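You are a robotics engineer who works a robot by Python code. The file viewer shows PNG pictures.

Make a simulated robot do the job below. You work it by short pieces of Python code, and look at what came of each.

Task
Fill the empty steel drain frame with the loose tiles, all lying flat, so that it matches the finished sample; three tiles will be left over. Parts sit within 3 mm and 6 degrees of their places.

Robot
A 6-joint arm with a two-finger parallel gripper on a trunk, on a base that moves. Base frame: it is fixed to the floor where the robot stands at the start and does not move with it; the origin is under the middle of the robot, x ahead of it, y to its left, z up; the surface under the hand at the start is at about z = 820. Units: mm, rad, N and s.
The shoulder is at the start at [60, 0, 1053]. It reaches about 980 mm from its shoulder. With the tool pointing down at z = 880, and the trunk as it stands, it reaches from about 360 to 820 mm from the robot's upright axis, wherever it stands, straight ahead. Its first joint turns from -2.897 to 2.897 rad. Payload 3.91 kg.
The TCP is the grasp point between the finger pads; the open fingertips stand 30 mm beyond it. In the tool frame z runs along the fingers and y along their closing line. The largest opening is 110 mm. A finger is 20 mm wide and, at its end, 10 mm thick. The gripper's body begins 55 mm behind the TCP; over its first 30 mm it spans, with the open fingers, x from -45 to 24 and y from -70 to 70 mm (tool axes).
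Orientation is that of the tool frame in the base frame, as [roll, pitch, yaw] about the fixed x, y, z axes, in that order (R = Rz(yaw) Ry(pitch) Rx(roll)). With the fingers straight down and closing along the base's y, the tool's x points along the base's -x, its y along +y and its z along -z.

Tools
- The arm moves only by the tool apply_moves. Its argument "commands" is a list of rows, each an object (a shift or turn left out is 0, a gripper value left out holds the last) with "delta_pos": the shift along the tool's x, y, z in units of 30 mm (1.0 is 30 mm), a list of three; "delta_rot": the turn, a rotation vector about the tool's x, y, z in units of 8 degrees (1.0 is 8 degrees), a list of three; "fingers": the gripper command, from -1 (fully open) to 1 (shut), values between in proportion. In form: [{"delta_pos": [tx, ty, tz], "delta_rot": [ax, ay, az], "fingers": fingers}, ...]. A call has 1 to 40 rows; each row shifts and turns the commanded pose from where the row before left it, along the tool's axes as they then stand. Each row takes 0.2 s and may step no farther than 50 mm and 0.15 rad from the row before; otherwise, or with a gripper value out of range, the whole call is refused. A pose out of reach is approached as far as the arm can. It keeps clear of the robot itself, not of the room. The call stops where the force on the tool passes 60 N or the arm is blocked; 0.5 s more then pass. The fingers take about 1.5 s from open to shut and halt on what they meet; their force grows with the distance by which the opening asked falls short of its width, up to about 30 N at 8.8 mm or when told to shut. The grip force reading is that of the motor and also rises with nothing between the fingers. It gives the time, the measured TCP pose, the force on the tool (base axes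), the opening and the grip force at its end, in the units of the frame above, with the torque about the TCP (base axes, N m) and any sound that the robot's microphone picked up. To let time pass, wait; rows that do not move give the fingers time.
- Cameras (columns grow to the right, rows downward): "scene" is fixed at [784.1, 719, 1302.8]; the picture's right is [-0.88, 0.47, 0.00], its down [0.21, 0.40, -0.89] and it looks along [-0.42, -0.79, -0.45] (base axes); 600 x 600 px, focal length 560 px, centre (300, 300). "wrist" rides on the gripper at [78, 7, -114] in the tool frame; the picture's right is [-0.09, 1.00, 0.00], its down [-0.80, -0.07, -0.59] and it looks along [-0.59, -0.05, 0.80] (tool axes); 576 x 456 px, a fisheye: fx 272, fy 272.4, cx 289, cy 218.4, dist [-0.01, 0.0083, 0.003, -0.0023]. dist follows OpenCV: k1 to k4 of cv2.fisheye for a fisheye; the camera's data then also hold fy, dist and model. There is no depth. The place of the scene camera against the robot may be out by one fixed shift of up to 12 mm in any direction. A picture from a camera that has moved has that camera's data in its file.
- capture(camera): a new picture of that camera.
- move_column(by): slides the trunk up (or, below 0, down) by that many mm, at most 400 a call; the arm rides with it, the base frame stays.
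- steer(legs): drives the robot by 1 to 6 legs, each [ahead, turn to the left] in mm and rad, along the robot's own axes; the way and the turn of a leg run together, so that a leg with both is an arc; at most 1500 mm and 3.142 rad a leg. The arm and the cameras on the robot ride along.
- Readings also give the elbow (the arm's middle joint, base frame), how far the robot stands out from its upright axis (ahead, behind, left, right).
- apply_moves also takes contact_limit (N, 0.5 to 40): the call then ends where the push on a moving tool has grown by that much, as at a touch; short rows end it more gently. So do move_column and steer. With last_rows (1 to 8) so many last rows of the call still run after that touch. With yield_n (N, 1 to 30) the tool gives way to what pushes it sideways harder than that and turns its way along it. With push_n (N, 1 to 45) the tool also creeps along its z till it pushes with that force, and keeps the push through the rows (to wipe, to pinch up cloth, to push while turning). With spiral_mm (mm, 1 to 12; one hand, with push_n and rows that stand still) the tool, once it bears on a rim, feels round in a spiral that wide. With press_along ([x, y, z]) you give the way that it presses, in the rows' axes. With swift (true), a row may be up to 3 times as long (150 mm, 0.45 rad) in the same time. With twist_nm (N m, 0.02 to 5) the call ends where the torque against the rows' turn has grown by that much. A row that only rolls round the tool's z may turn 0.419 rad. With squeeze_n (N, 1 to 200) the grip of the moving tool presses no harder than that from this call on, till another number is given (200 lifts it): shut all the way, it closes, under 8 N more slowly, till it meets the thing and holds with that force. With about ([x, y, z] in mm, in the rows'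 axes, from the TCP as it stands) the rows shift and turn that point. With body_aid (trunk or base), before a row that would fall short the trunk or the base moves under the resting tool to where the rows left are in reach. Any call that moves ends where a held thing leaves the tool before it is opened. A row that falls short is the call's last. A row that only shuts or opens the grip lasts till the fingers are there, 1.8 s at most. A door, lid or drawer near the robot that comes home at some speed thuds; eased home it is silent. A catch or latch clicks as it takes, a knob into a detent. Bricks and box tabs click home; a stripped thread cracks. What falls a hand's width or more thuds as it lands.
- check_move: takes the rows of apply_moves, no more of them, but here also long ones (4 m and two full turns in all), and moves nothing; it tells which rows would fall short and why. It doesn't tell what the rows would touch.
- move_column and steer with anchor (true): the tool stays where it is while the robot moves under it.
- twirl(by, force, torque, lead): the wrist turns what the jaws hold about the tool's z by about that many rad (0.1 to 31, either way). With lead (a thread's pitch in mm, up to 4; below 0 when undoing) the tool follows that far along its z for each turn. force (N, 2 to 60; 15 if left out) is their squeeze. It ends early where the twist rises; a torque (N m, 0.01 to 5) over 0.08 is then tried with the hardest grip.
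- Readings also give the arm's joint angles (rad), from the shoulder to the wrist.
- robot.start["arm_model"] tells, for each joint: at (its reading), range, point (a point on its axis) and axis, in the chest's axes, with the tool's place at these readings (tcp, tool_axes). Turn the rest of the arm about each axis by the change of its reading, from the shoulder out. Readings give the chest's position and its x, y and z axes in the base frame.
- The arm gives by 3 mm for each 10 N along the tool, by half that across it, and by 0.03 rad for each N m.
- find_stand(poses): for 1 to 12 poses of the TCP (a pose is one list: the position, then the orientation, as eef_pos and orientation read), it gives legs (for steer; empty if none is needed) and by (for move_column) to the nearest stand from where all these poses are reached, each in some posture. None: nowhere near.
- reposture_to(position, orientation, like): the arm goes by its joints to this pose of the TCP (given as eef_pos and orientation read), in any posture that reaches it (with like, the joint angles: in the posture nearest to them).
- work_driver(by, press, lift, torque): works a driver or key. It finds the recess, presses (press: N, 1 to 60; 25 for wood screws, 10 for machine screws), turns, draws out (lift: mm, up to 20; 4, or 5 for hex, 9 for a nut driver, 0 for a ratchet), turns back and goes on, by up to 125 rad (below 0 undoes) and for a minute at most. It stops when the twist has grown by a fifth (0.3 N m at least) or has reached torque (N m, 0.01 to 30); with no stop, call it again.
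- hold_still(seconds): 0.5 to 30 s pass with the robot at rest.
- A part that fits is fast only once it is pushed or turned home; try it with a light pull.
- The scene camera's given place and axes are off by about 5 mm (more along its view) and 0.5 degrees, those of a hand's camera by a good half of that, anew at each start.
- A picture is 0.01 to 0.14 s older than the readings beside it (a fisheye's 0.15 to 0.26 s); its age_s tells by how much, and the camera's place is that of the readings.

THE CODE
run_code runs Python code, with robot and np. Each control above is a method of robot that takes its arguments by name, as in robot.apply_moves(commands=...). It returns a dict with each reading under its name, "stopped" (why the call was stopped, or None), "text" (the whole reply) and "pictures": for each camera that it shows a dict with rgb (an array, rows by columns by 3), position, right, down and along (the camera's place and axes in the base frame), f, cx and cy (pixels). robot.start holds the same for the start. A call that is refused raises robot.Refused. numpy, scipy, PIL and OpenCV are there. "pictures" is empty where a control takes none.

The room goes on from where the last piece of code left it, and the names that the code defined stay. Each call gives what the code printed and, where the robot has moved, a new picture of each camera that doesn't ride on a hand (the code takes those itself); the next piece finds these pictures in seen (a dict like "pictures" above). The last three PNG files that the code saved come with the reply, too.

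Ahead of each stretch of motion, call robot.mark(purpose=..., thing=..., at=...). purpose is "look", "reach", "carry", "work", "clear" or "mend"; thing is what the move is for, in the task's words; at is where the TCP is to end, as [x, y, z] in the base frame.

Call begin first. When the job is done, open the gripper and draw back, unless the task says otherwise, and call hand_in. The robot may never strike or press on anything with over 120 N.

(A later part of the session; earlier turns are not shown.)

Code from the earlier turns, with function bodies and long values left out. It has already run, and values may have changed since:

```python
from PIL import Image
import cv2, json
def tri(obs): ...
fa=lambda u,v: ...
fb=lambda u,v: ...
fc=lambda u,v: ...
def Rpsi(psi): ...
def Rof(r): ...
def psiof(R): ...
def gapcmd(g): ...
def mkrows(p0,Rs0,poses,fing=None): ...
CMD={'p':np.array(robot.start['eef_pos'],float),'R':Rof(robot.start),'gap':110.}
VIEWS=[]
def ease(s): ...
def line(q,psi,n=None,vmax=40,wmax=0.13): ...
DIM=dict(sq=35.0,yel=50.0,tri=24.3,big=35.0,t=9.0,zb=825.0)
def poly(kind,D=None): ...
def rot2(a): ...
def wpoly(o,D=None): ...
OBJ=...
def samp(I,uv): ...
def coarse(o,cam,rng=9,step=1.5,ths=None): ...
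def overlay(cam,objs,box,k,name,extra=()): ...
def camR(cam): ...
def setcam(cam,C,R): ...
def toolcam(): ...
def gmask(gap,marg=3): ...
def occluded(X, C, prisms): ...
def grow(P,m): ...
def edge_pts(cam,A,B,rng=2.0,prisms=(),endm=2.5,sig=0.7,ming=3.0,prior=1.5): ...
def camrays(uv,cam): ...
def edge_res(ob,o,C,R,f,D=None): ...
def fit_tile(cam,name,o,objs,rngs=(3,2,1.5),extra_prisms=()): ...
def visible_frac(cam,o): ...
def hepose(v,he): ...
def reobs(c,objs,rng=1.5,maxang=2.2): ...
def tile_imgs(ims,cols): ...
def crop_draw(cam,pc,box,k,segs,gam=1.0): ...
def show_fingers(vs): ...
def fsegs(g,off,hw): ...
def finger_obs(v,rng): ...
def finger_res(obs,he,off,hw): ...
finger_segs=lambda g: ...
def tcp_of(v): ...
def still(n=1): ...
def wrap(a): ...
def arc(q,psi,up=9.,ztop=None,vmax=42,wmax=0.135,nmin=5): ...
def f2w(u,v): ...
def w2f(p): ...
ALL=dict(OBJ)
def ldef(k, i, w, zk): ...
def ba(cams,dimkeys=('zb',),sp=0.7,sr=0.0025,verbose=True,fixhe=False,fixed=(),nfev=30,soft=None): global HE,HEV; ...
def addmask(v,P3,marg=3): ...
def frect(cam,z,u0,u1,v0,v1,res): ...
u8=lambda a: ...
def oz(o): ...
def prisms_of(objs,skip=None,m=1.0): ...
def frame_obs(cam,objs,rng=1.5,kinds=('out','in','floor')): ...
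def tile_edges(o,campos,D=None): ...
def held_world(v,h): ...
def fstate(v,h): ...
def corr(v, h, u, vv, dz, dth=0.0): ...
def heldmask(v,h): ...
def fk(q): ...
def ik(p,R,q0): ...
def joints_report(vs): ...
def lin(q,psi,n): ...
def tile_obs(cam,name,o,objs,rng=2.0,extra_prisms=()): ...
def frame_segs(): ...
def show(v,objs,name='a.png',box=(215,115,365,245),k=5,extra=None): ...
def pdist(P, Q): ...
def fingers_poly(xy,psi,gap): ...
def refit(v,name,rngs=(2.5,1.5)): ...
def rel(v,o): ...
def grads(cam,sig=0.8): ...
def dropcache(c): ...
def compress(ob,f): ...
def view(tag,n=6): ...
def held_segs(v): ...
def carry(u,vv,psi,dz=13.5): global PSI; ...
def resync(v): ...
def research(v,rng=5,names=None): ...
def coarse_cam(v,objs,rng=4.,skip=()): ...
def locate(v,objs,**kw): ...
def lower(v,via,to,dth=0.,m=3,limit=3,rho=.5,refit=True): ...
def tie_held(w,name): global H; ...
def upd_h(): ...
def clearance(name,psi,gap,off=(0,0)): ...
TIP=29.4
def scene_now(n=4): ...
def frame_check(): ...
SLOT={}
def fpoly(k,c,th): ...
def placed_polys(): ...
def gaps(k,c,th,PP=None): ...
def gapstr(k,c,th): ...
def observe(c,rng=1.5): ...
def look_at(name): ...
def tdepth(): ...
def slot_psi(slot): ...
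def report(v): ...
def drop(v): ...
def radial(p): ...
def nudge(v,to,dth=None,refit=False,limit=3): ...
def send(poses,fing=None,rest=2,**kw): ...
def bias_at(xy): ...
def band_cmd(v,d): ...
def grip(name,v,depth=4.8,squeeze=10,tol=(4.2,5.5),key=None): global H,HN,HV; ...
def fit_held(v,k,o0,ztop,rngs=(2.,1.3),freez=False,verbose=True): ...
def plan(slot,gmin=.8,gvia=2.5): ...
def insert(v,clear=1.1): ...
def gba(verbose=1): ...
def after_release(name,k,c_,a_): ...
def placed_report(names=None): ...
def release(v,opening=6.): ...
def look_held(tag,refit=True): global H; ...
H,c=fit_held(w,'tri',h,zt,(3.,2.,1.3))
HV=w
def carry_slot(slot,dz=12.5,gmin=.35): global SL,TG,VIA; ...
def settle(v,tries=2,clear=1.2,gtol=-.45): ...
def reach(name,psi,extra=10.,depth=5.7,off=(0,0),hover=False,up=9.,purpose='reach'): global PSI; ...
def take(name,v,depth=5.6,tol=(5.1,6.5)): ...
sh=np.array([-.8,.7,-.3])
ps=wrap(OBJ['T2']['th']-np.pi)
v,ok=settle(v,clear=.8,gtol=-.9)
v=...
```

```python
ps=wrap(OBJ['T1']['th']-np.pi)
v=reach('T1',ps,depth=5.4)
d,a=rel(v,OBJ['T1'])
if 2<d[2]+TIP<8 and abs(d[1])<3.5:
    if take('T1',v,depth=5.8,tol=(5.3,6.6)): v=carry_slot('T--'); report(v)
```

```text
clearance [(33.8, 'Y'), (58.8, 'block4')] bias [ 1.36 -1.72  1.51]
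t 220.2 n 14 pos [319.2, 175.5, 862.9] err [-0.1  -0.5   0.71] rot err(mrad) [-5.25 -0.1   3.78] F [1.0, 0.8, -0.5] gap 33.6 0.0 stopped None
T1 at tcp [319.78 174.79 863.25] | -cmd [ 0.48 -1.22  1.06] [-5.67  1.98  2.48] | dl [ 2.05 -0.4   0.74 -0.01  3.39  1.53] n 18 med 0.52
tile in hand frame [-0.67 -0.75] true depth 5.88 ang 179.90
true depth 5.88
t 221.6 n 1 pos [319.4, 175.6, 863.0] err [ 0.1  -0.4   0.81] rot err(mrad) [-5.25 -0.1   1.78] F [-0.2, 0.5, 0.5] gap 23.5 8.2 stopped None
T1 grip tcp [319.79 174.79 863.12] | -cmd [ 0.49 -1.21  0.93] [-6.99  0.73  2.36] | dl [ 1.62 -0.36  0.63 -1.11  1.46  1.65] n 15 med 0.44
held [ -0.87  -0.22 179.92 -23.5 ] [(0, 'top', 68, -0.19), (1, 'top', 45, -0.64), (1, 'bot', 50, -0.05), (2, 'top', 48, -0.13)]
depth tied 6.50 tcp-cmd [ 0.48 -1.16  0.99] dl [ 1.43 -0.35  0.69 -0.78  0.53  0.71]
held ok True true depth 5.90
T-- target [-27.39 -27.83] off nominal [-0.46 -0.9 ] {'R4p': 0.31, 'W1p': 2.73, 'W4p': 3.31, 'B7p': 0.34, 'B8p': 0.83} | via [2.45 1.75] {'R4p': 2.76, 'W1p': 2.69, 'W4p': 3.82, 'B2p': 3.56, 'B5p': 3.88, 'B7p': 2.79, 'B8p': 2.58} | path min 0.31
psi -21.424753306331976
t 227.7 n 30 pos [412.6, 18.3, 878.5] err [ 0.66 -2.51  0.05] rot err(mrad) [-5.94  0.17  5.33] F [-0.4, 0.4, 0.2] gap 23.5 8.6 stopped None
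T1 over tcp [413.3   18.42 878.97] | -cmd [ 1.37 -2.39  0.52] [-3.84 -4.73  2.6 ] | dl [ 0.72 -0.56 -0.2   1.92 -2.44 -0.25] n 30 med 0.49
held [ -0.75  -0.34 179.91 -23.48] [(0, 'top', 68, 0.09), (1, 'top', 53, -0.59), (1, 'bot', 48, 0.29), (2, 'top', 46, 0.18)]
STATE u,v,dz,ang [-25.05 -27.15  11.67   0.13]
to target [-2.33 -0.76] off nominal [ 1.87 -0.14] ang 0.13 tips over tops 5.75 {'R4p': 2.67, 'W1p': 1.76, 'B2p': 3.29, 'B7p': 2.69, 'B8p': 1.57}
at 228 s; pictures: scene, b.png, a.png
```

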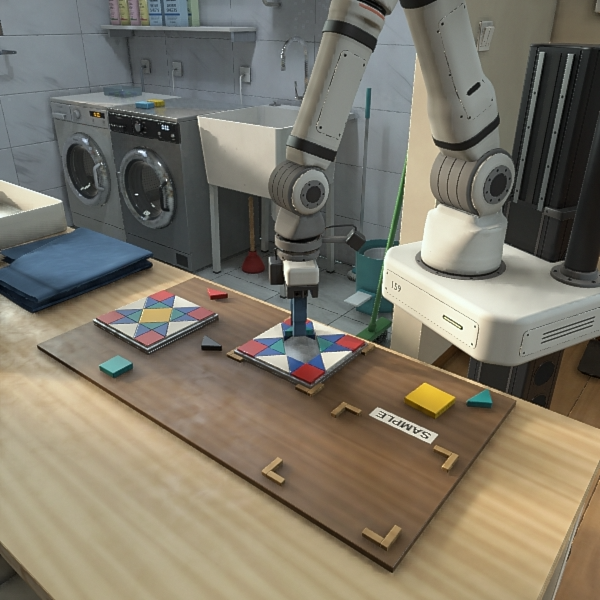

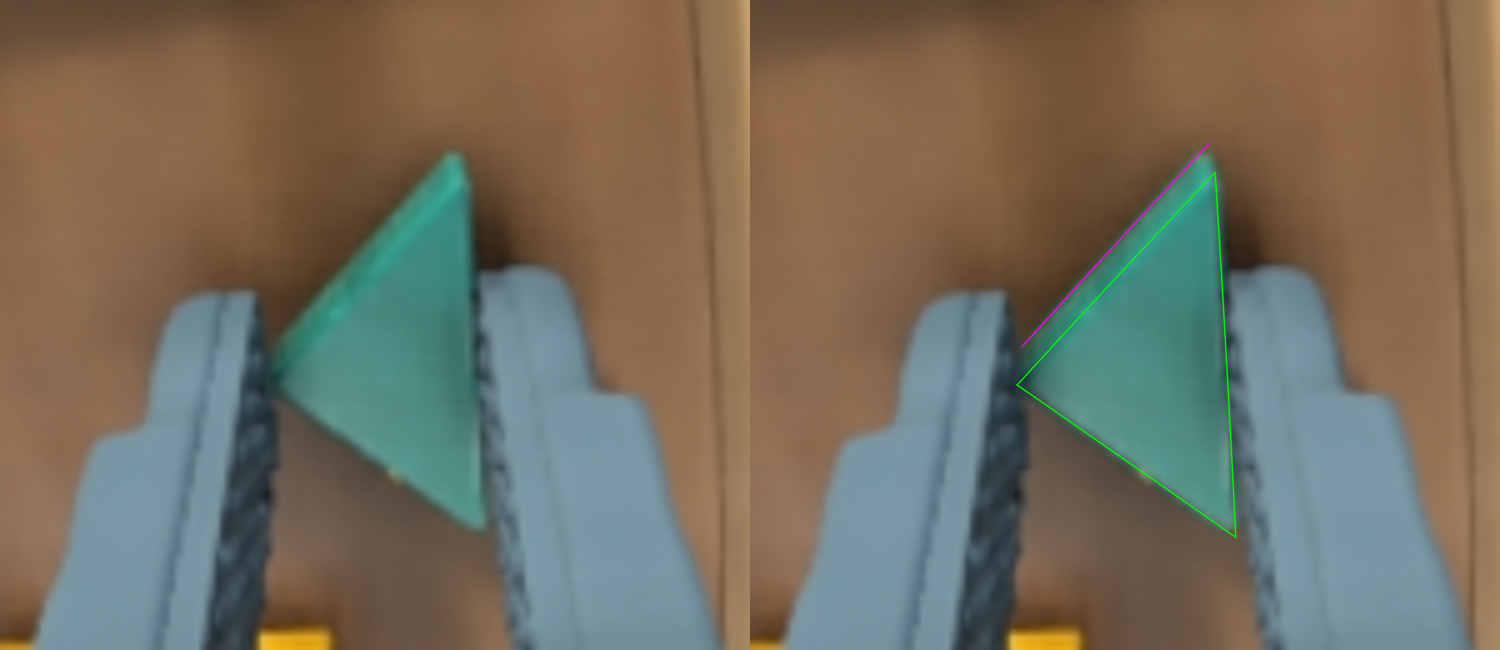

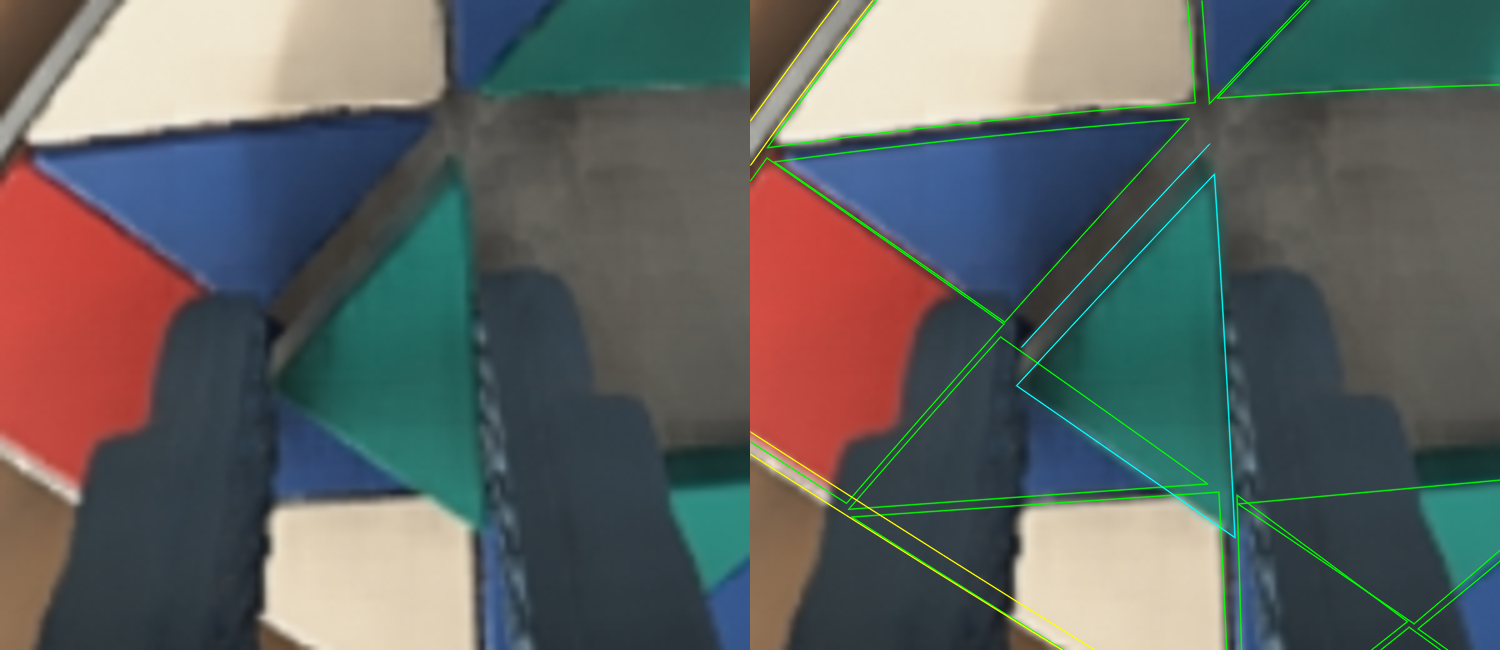

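```python
v=insert(v,clear=.9); v,ok=settle(v,clear=.9,gtol=-.8)
if ok: Image.open('a.png').save('c.png'); v=drop(v)
```

```text
t 229.9 n 10 pos [410.6, 15.5, 874.6] err [ 0.63 -3.11  1.64] rot err(mrad) [-6.66 -1.69  7.63] F [0.0, 0.0, -0.5] gap 23.5 8.2 stopped None
T1 in tcp [411.15  15.57 874.39] | -cmd [ 1.18 -3.04  1.44] [-4.83 -4.43  5.02] | dl [-0.4  -1.01 -0.39  0.   -1.51  0.82] n 26 med 0.38
held [ -0.14  -0.32 180.1  -23.48] [(0, 'top', 67, -0.18), (1, 'top', 52, 0.06), (1, 'bot', 50, -0.09), (2, 'top', 48, -0.05)]
STATE u,v,dz,ang [-28.16 -28.86   7.04   0.14]
to target [0.77 1.03] off nominal [-1.23 -1.93] ang 0.14 tips over tops 1.12 {'R4p': -0.44, 'W1p': 2.57, 'W4p': 3.49, 'B7p': -0.41, 'B8p': -0.22}
t 230.9 n 4 pos [411.2, 16.6, 873.4] err [ 0.9  -2.74  0.44] rot err(mrad) [-6.66 -1.69  7.63] F [-0.7, 1.4, 0.7] gap 23.5 8.2 stopped None
T1 in tcp [411.79  16.4  874.21] | -cmd [ 1.49 -2.95  1.26] [-4.54 -4.51  4.92] | dl [ 0.13 -0.81 -0.17  0.76 -1.54 -0.51] n 26 med 0.44
held [ -0.41  -0.45 179.92 -23.48] [(0, 'top', 65, -0.44), (1, 'top', 52, -0.44), (1, 'bot', 50, 0.57), (2, 'top', 48, 0.03)]
STATE u,v,dz,ang [-27.24 -28.36   6.86   0.13]
to target [-0.15  0.53] off nominal [-0.31 -1.43] ang 0.13 tips over tops 0.94 {'R4p': 0.49, 'W1p': 2.28, 'W4p': 3.8, 'B7p': 0.52, 'B8p': 0.29}
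settled True
t 231.5 n 1 pos [412.6, 16.8, 875.2] err [ 2.3  -2.54  2.24] rot err(mrad) [-6.66 -1.69  7.63] F [0.5, -0.2, -0.3] gap 29.8 0.0 stopped None
[(0, 'top', 45, 0.14), (1, 'top', 47, 2.4), (2, 'top', 33, 0.06)]
R1p [ 54.7 -54.6] -0.0 | R2p [54.4 54.5] 0.1 | R3p [-54.5  54.5] 0.2 | R4p [-53.8 -53.1] -0.0 | W1p [  0.2 -54.7] -0.2 | W3p [-0.2 54.6] 0.0 | W2p [54.5 -0.4] 0.2 | W4p [-54.7   0.2] 0.2 | B2p [0.7 0.1] -0.6 | B5p [ 0.4 -0.4] 0.3 | B3p [ 1.8 -1. ] 0.6 | B1p [-1.5  0.3] 0.3 | B7p [ 0.1 -0.1] 0.2 | B6p [1.7 0.5] 0.2 | B8p [-0.2 -0.7] -0.0 | B4p [0.4 1.2] 1.0 | T4bp [-0.5  0.8] 0.2 | T2p [ 1.8 -1.2] 1.2 | T1p [ 1.5 -0.9] 0.1
LIES off nominal [ 1.51 -0.94] to target [-1.97  0.04]
at 232 s; pictures: scene, c.png, a.png
```

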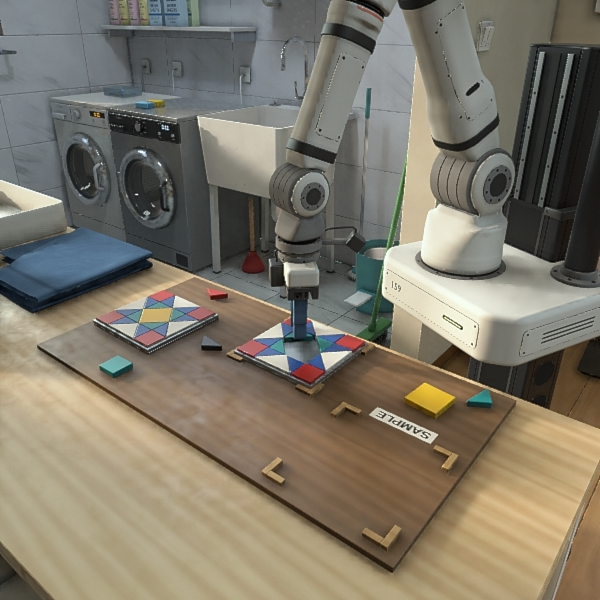

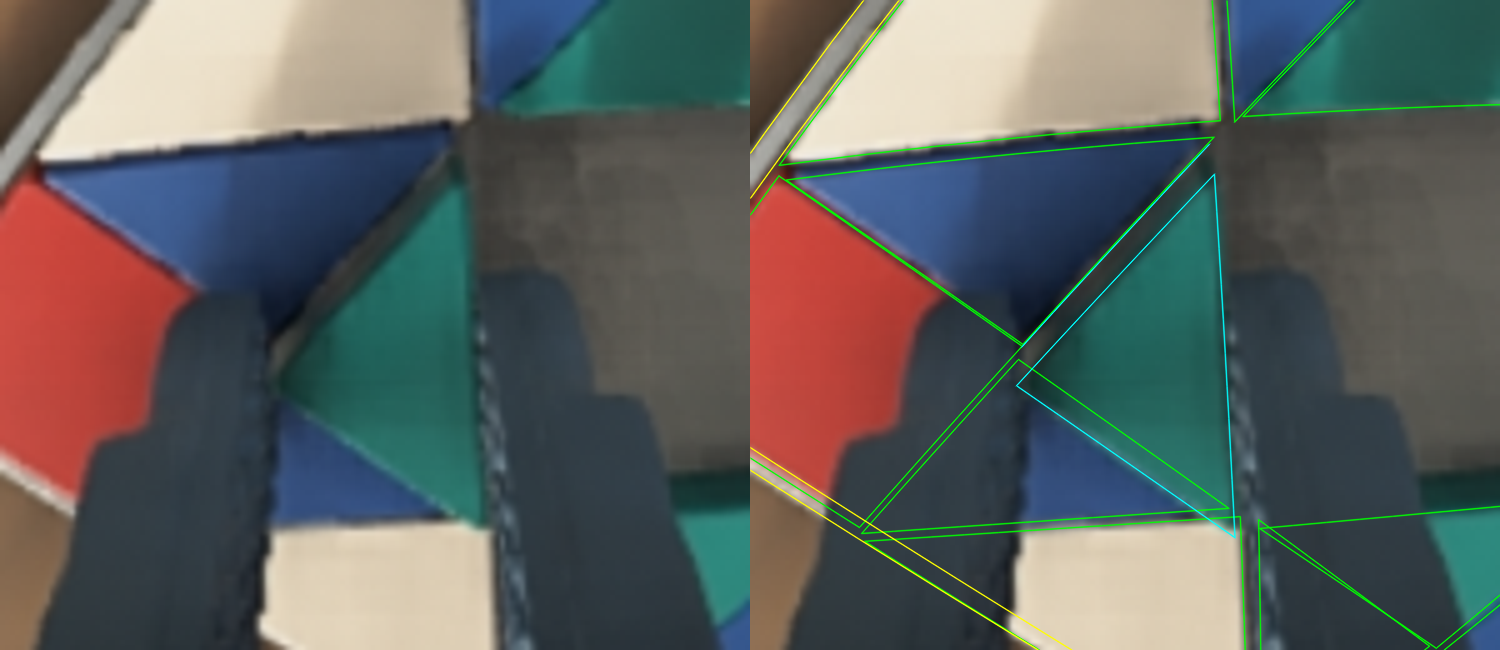

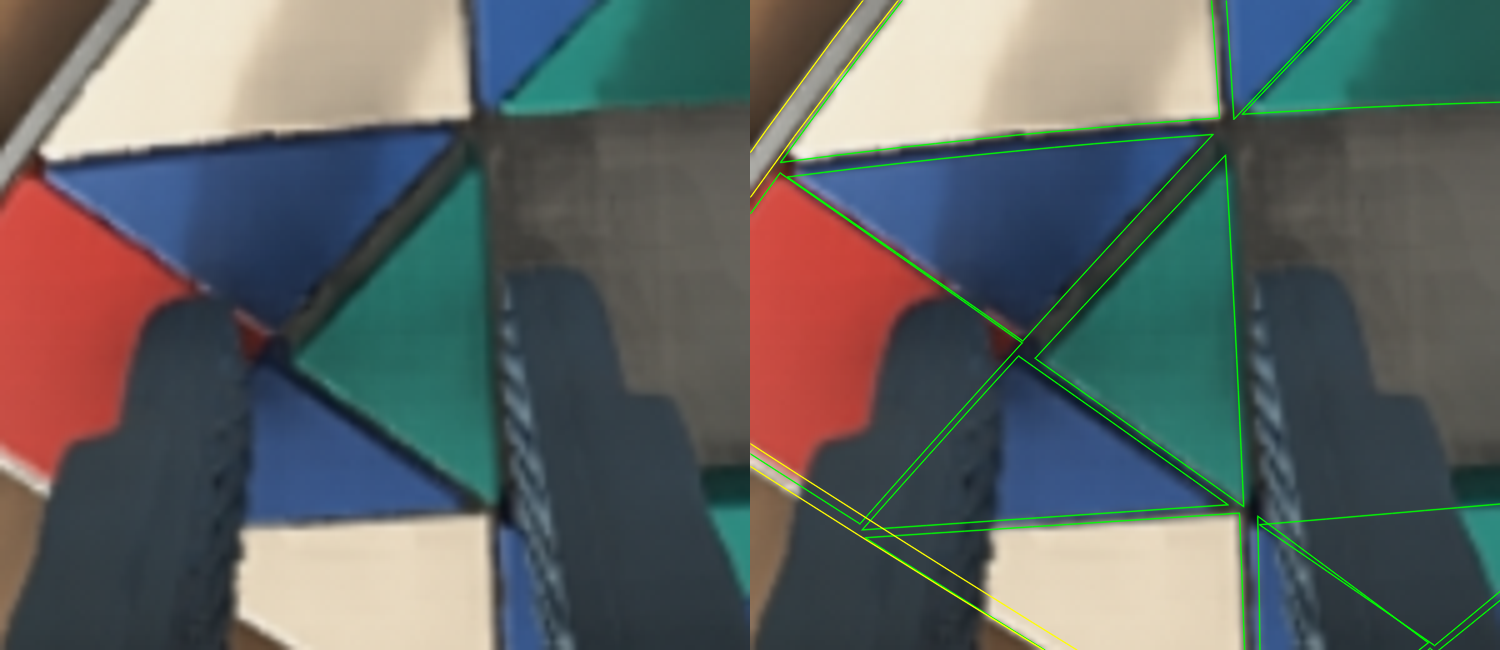

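```python
w=view('T1 set2'); locate(w,{k:o for k,o in OBJ.items() if k!='T1p'})
im=frect(w,DIM['zf']+9,-80,80,-80,80,6); im=np.ascontiguousarray(np.clip(im,0,255).astype(np.uint8))
im2=im.copy()
for n,Q in placed_polys().items(): cv2.polylines(im2,[np.round(((Q[:,::-1]+80)*6-.5)*16).astype(np.int32)],True,(0,255,0),1,cv2.LINE_AA,4)
Image.fromarray(np.hstack([im,im2])).save('a.png'); print(im.max())
```

```text
T1 set2 tcp [411.81  16.41 875.06] | -cmd [ 1.51 -2.93  2.1 ] [-4.82 -3.19  4.9 ] | dl [ 0.3  -0.46 -0.34  1.05 -3.66 -1.02] n 33 med 0.48
255
at 232 s; pictures: a.png
```

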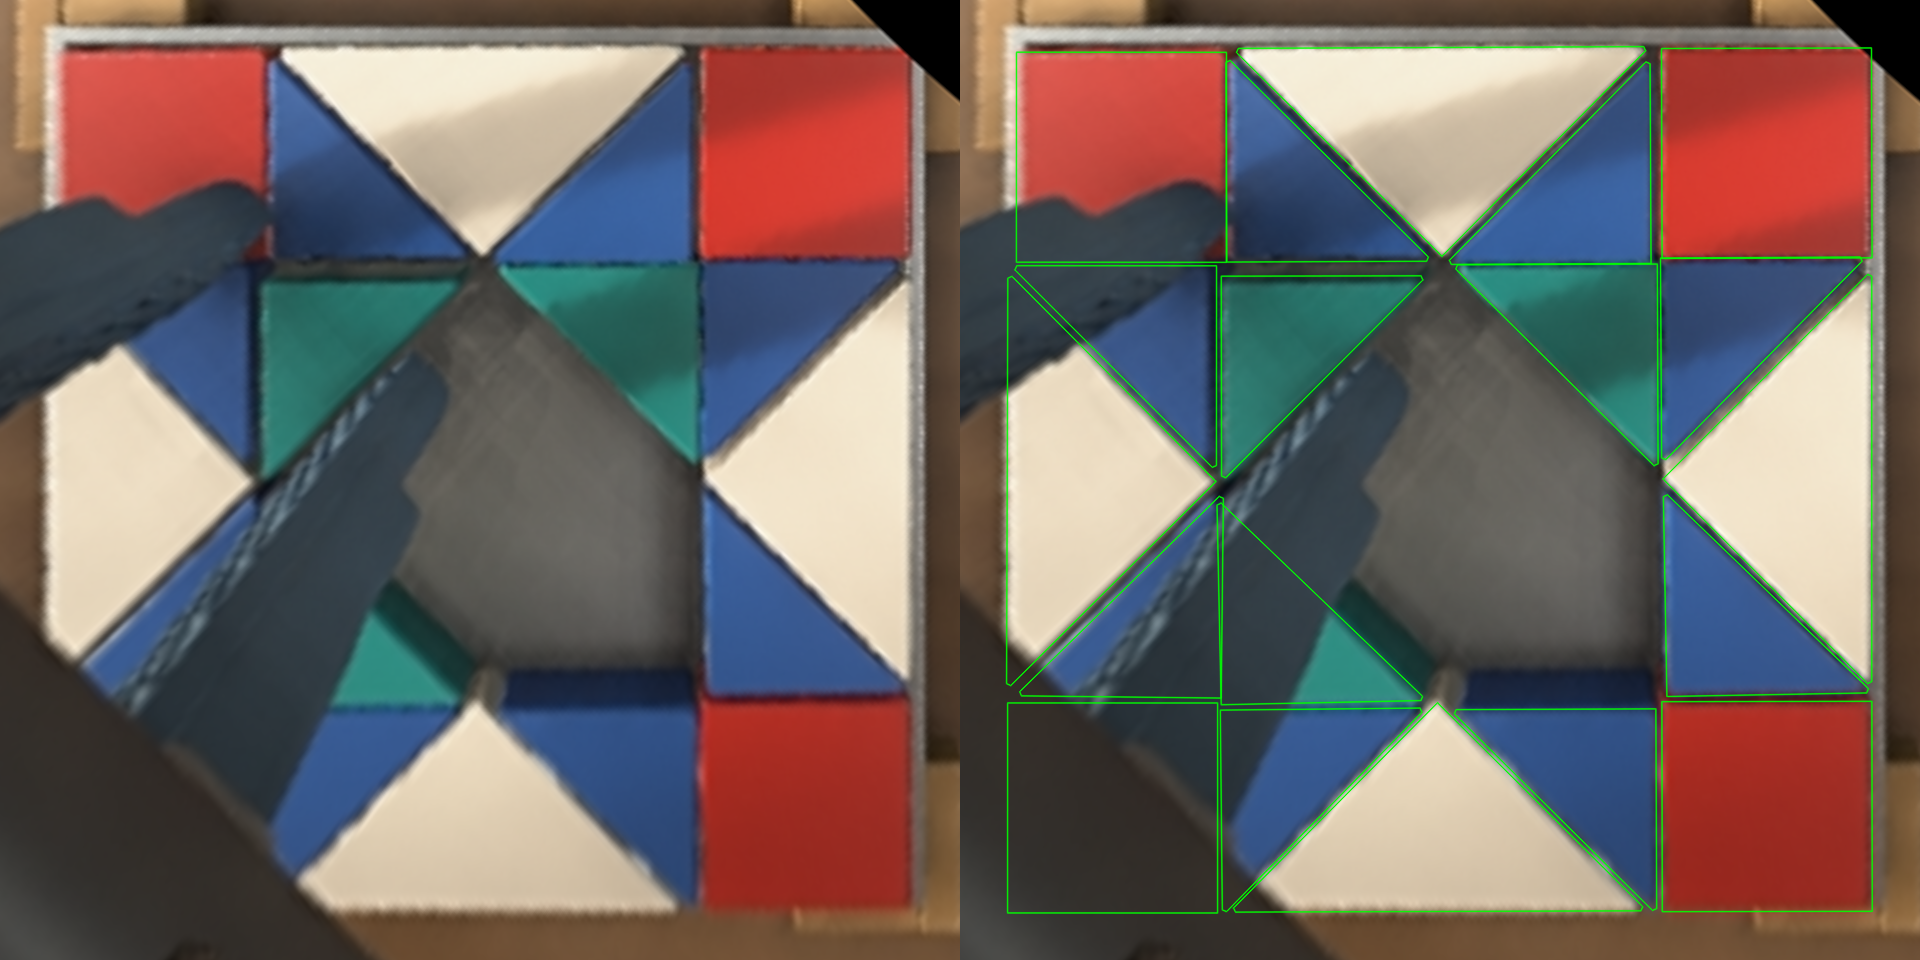

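```python
o=OBJ['T1p']; cc=SLOT['T--']['c']+[2.15,-.7]; o['x'],o['y']=map(float,f2w(*cc)); o['prior']=(cc[0],cc[1],o['prior'][2])
VIEWS[-2]['obs']=[b_ for b_ in VIEWS[-2]['obs'] if b_['name']!='T1p']
w['objs']=dict(OBJ); observe(w,1.3); gba(0); placed_report()
v=reach('T3',OBJ['T3']['th'],depth=5.4)
d,a=rel(v,OBJ['T3'])
if 2<d[2]+TIP<8 and abs(d[1])<3.5:
    if take('T3',v,depth=5.8,tol=(5.3,6.6)): v=carry_slot('T++'); report(v)
```

```text
R1p [ 54.7 -54.6] -0.0 | R2p [54.4 54.5] 0.1 | R3p [-54.5  54.5] 0.2 | R4p [-53.8 -53.1] -0.0 | W1p [  0.2 -54.7] -0.2 | W3p [-0.2 54.6] 0.0 | W2p [54.5 -0.4] 0.2 | W4p [-54.7   0.2] 0.2 | B2p [0.7 0.1] -0.6 | B5p [ 0.5 -0.4] 0.3 | B3p [ 1.8 -1. ] 0.6 | B1p [-1.5  0.3] 0.3 | B7p [ 0.1 -0.1] 0.2 | B6p [1.7 0.9] 0.3 | B8p [-0.2 -0.7] -0.0 | B4p [0.4 1.2] 1.0 | T4bp [-0.5  0.7] 0.3 | T2p [ 1.8 -1.2] 1.0 | T1p [ 2.1 -1.2] 0.5
clearance [(19.7, 'Y'), (143.7, 'block0')] bias [ 1.27 -1.97  1.49]
t 235.0 n 17 pos [267.4, 287.2, 863.3] err [ 1.57 -1.83  1.1 ] rot err(mrad) [-6.15  3.06  3.5 ] F [-0.5, 0.8, -0.9] gap 33.5 0.1 stopped None
T3 at tcp [268.24 285.92 862.9 ] | -cmd [ 2.41 -3.11  0.7 ] [-9.39  2.38  2.1 ] | dl [ 1.11  0.66 -0.97 -4.28 -0.17 -2.08] n 18 med 0.56
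tile in hand frame [-0.74  1.54] true depth 5.97 ang -0.09
true depth 5.97
t 236.2 n 1 pos [267.3, 286.8, 862.9] err [ 1.47 -2.23  0.7 ] rot err(mrad) [-6.15  3.06  3.5 ] F [0.6, -0.7, 0.1] gap 23.8 8.2 stopped None
T3 grip tcp [266.92 288.83 860.51] | -cmd [ 1.09 -0.21 -1.68] [-0.65  5.34  7.01] | dl [ 0.24  2.62 -2.77  4.48  2.68  3.1 ] n 14 med 0.36
held [ -2.1    0.26   0.02 -21.21] [(0, 'top', 63, -0.05), (1, 'top', 47, -0.05), (2, 'top', 55, 0.29), (2, 'bot', 52, -0.08)]
depth tied 8.79 tcp-cmd [ 0.95 -0.18 -1.28] dl [ 0.1   2.56 -2.37  5.36  2.63  2.99]
held ok False true depth 8.19
at 236 s; pictures: scene, a.png, b.png
```

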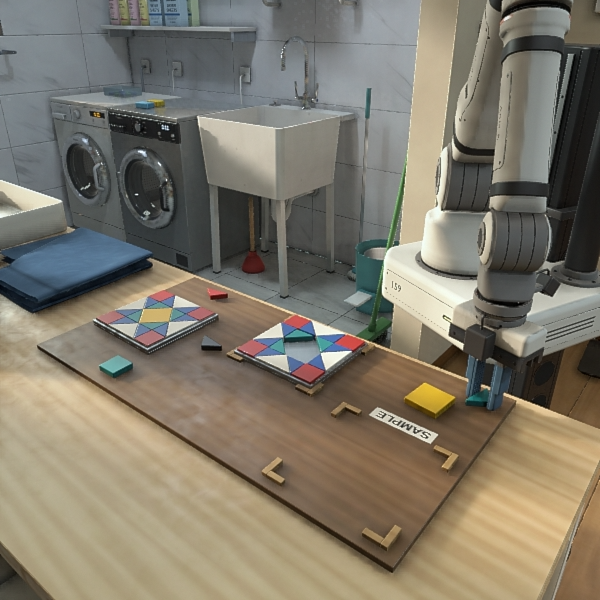

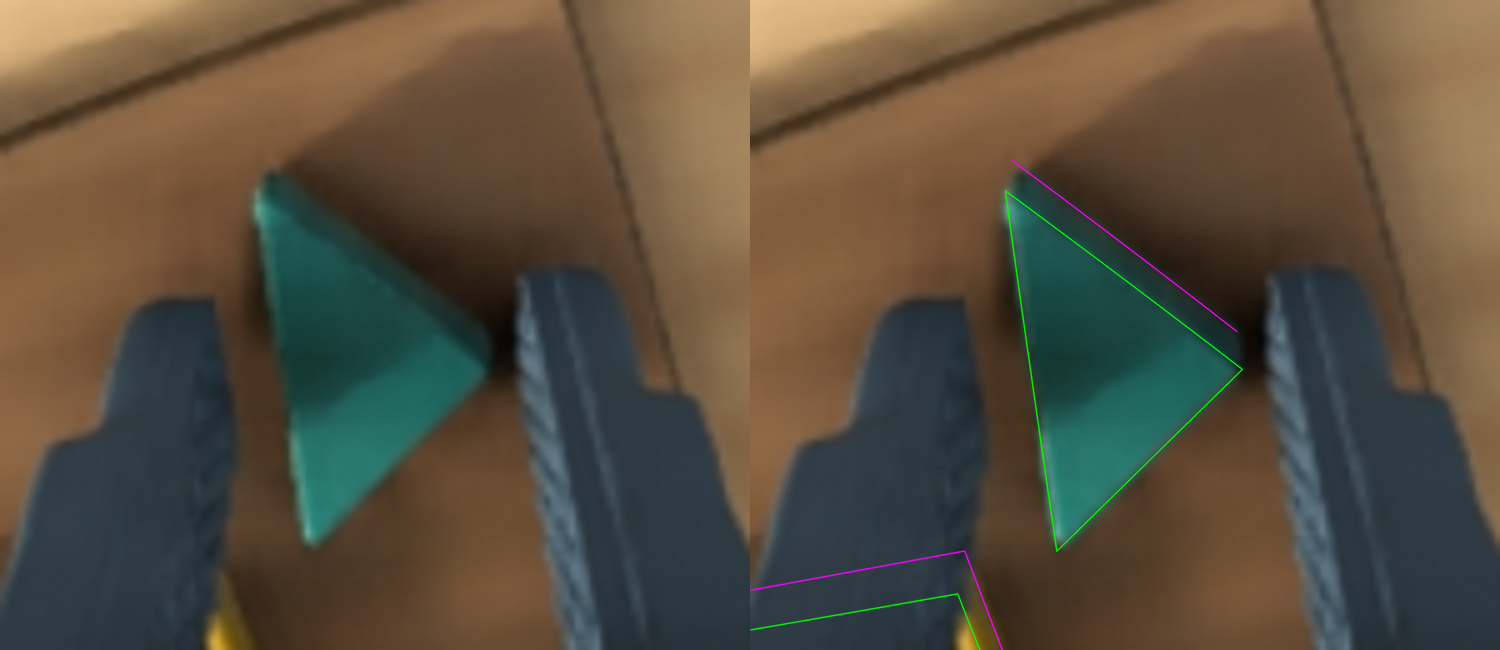

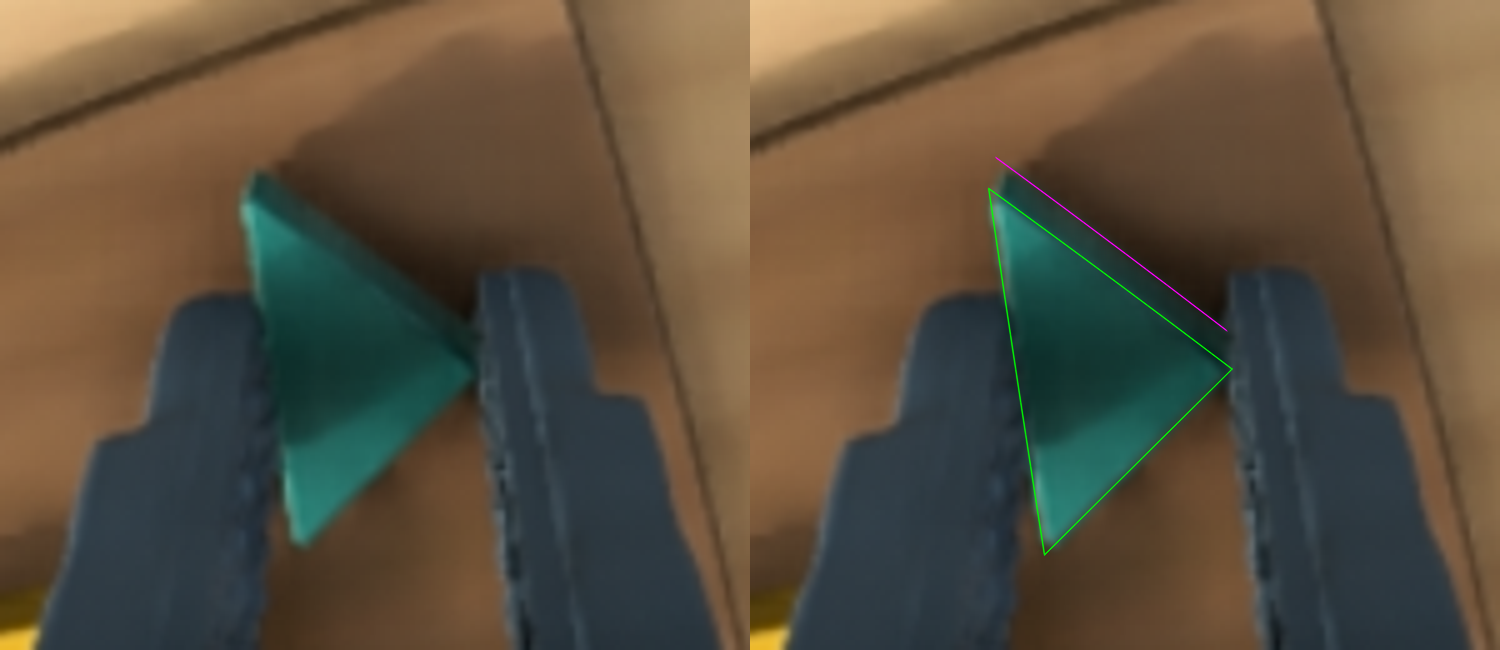

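```python
print(VIEWS[-1] is HV)
Hf,_=fit_held(HV,'tri',dict(H,x=-.8),-(TIP-6.1),(3.,2.,1.3),freez=True)
H,_=fit_held(HV,'tri',dict(H,x=-.8),-(TIP-6.1),(3.,2.,1.3)); print(tdepth())
```

```text
True
held [ -1.89   0.25   0.02 -21.57] [(0, 'top', 65, 0.03), (1, 'top', 47, -0.02), (2, 'top', 55, 0.3), (2, 'bot', 52, -0.05)]
held [ -0.93   0.23   0.03 -23.3 ] [(0, 'top', 65, 0.41), (1, 'top', 46, 0.13), (2, 'top', 54, 0.39), (2, 'bot', 51, 0.07)]
6.100004981178678
at 236 s; pictures: none, as the robot has not moved
```

```python
VIEWS.pop(); ALL.pop('T3g',None); upd_h0=upd_h
def upd_h(): pass
gba(0)
v=carry_slot('T++'); report(v)
```

```text
T++ target [27.83 27.83] off nominal [0.9 0.9] {'R2p': 0.58, 'W3p': 2.85, 'W2p': 2.99, 'B6p': 1.74, 'B4p': 0.82} | via [-1.4 -2.1] {'R2p': 2.68, 'W3p': 3.35, 'W2p': 2.5, 'B6p': 3.15, 'B4p': 2.91} | path min 0.58
psi -21.516855767589238
t 239.1 n 14 pos [439.6, 86.2, 879.9] err [ 1.45 -2.59  1.68] rot err(mrad) [-0.92 -0.72  5.95] F [-0.1, -0.2, -0.5] gap 23.5 8.7 stopped None
T3 over tcp [439.94  85.35 880.39] | -cmd [ 1.78 -3.44  2.17] [ 0.46 -0.51  2.26] | dl [-0.61 -0.18 -0.63  3.61  1.61 -1.05] n 34 med 0.56
held [ -0.6   0.3  -0.3 -23.3] [(0, 'top', 66, 0.32), (1, 'top', 43, 0.09), (2, 'top', 53, -0.36), (2, 'bot', 51, 0.12)]
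STATE u,v,dz,ang [26.61 24.13 13.2  -0.17]
to target [1.36 3.6 ] off nominal [-0.46 -2.7 ] ang 0.00 tips over tops 7.10 {'W2p': 2.08, 'B3p': 3.72, 'B6p': 3.11, 'T2p': 2.69}
at 239 s; pictures: scene, a.png
```

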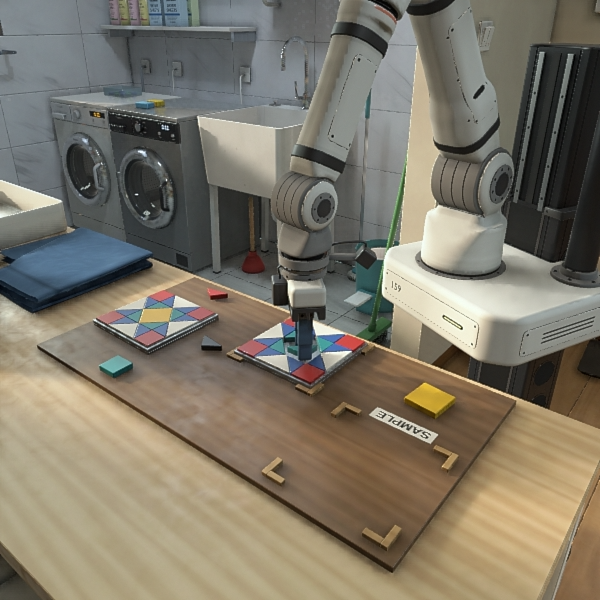

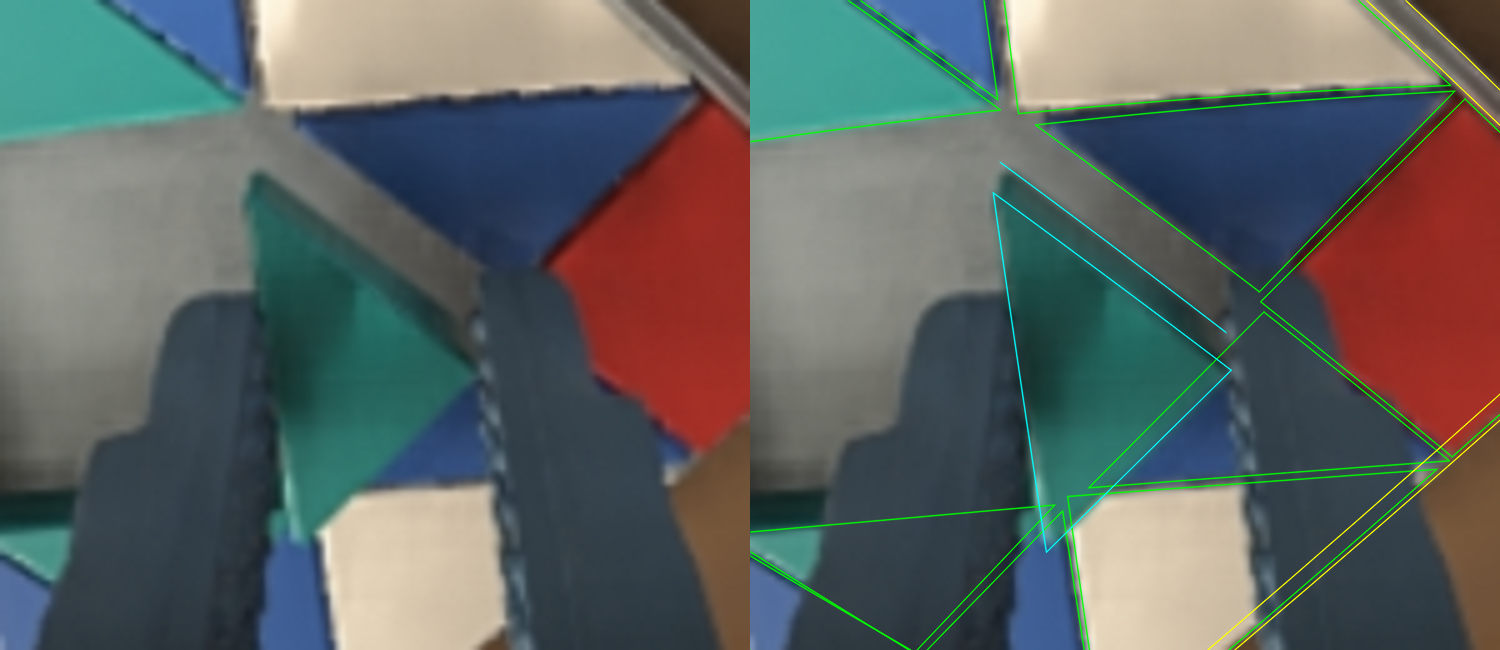

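```python
TG=SLOT[SL]['c']+[1.1,1.0]
v=insert(v,clear=.8); v,ok=settle(v,clear=.8,gtol=-.5)
if ok: Image.open('a.png').save('c.png'); v=drop(v)
```

```text
t 241.3 n 10 pos [439.9, 90.4, 874.3] err [ 1.45 -1.95  2.58] rot err(mrad) [-0.92 -0.72  5.95] F [-0.7, 1.0, 0.2] gap 23.5 8.8 stopped None
T3 in tcp [440.52  89.71 874.52] | -cmd [ 2.07 -2.63  2.8 ] [ 0.15 -1.21  2.95] | dl [-0.73  0.77 -0.46  1.96  1.54 -1.43] n 32 med 0.63
held [ -0.5    0.26  -0.21 -23.3 ] [(0, 'top', 67, 0.27), (1, 'top', 45, 0.02), (2, 'top', 53, -0.03), (2, 'bot', 51, 0.02)]
STATE u,v,dz,ang [28.74 27.98  7.39  0.04]
to target [-0.71 -0.06] off nominal [1.81 1.06] ang 0.04 tips over tops 1.29 {'R2p': 0.42, 'W3p': 3.41, 'W2p': 2.44, 'B6p': 0.83, 'B4p': 0.71}
settled True
t 241.9 n 1 pos [440.0, 90.5, 874.1] err [ 1.55 -1.85  2.38] rot err(mrad) [-0.92 -0.72  5.95] F [-0.3, 0.8, -0.4] gap 29.4 0.2 stopped None
[(0, 'top', 65, -0.01), (2, 'top', 52, -0.18)]
R1p [ 54.7 -54.6] -0.0 | R2p [54.4 54.5] 0.1 | R3p [-54.5  54.4] 0.1 | R4p [-53.8 -53.1] -0.1 | W1p [  0.2 -54.8] -0.2 | W3p [-0.2 54.6] -0.0 | W2p [54.5 -0.4] 0.2 | W4p [-54.7   0.2] 0.2 | B2p [0.7 0.1] -0.6 | B5p [ 0.5 -0.4] 0.3 | B3p [ 1.8 -1. ] 0.6 | B1p [-1.5  0.3] 0.3 | B7p [ 0.1 -0.1] 0.3 | B6p [1.7 0.9] 0.3 | B8p [-0.2 -0.7] -0.0 | B4p [0.5 1.2] 1.0 | T4bp [-0.4  0.7] 0.4 | T2p [ 1.8 -1.2] 1.0 | T1p [ 2.2 -1.2] 0.1 | T3p [2.2 0.2] -0.6
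LIES off nominal [2.23 0.18] to target [-1.13  0.82]
at 242 s; pictures: scene, c.png, a.png
```

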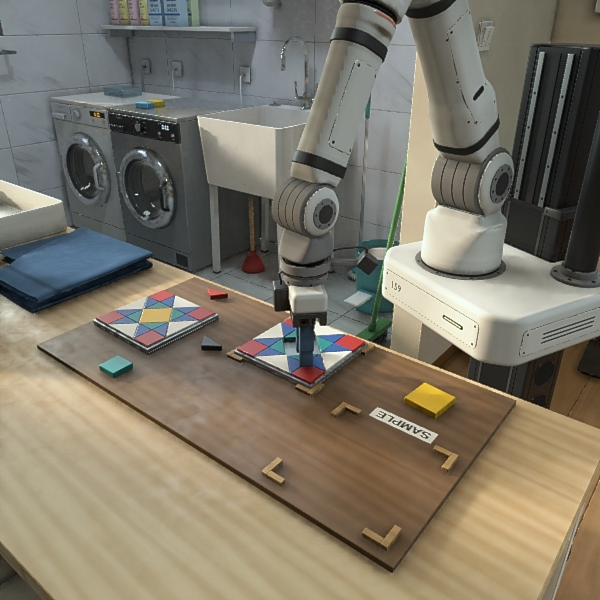

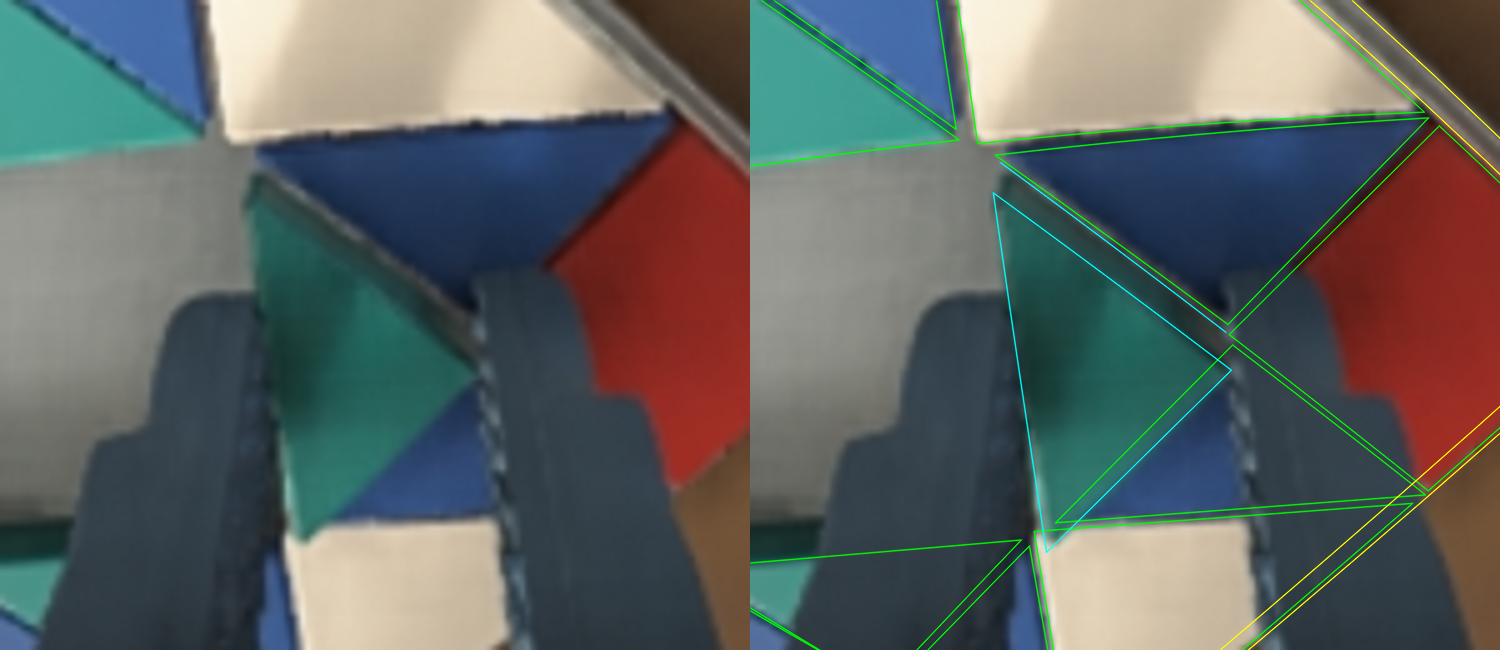

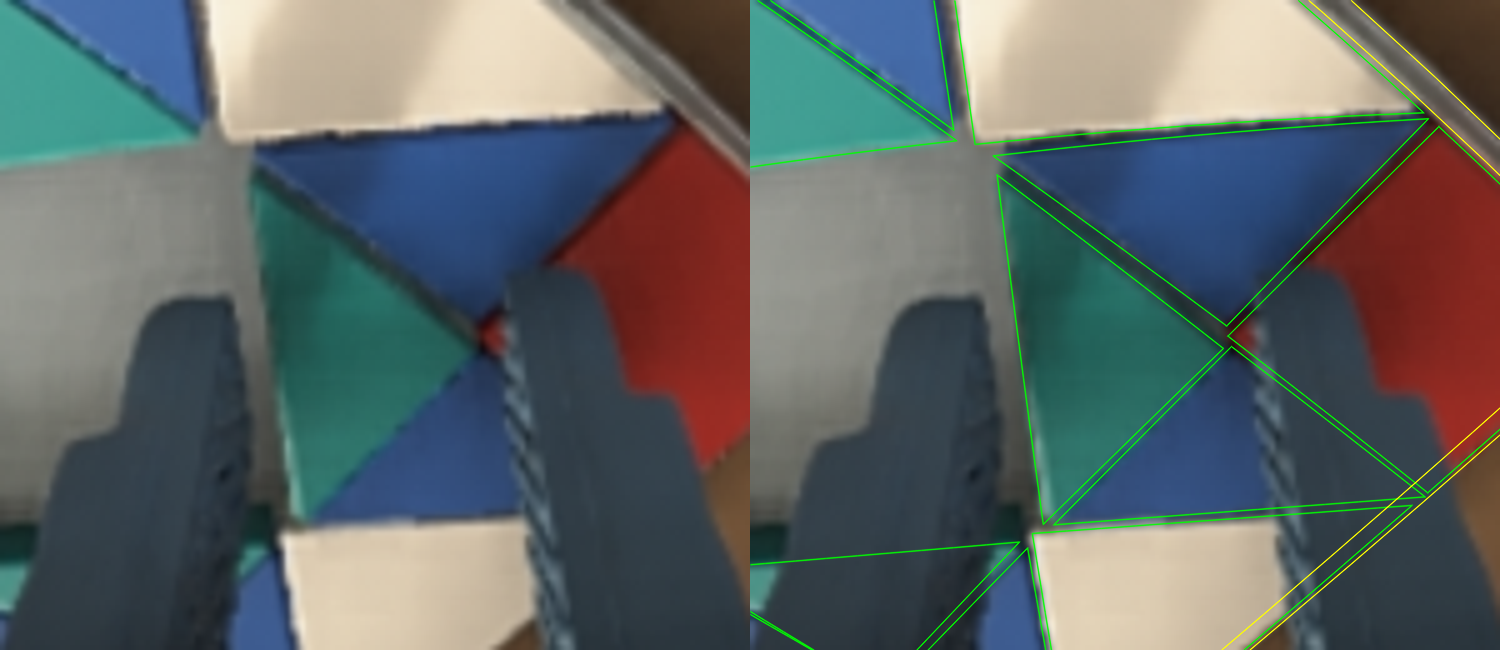

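```python
upd_h=upd_h0
def topview(w,name='a.png',lim=80,res=6,extra=()):
    if 'rgbf' not in w: w['rgbf']=w['rgb'].astype(np.float32)
    im=np.ascontiguousarray(np.clip(frect(w,DIM['zf']+9,-lim,lim,-lim,lim,res),0,255).astype(np.uint8)); im2=im.copy()
    for Q,col in [(Q,(0,255,0)) for Q in placed_polys().values()]+[(Q,(255,0,255)) for Q in extra]:
        cv2.polylines(im2,[np.round(((Q[:,::-1]+lim)*res-.5)*16).astype(np.int32)],True,col,1,cv2.LINE_AA,4)
    Image.fromarray(np.hstack([im,im2])).save(name)
topview(v,lim=55,res=8,extra=[fpoly('yel',np.zeros(2),np.pi/4)])
print(gaps('yel',np.zeros(2),np.pi/4))
```

```text
{'R1p': np.float64(27.529052406816167), 'R2p': np.float64(27.311685777069084), 'R3p': np.float64(27.319020895863982), 'R4p': np.float64(25.896385361715506), 'W1p': np.float64(1.6592795051277598), 'W3p': np.float64(1.4689382247029634), 'W2p': np.float64(1.5916571782634215), 'W4p': np.float64(1.6336005642941913), 'B2p': np.float64(2.718501683127993), 'B5p': np.float64(1.7628414650618076), 'B3p': np.float64(4.255098444072257), 'B1p': np.float64(3.7616932320297387), 'B7p': np.float64(2.4082274428766475), 'B6p': np.float64(4.316997349294425), 'B8p': np.float64(3.0883111790407582), 'B4p': np.float64(3.3700778180284843), 'T4bp': np.float64(1.6451758006752115), 'T2p': np.float64(2.691104435224066), 'T1p': np.float64(0.20827841299477257), 'T3p': np.float64(2.452063662614453), 'wall': np.float64(36.80830055097941)}
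at 242 s; pictures: a.png
```

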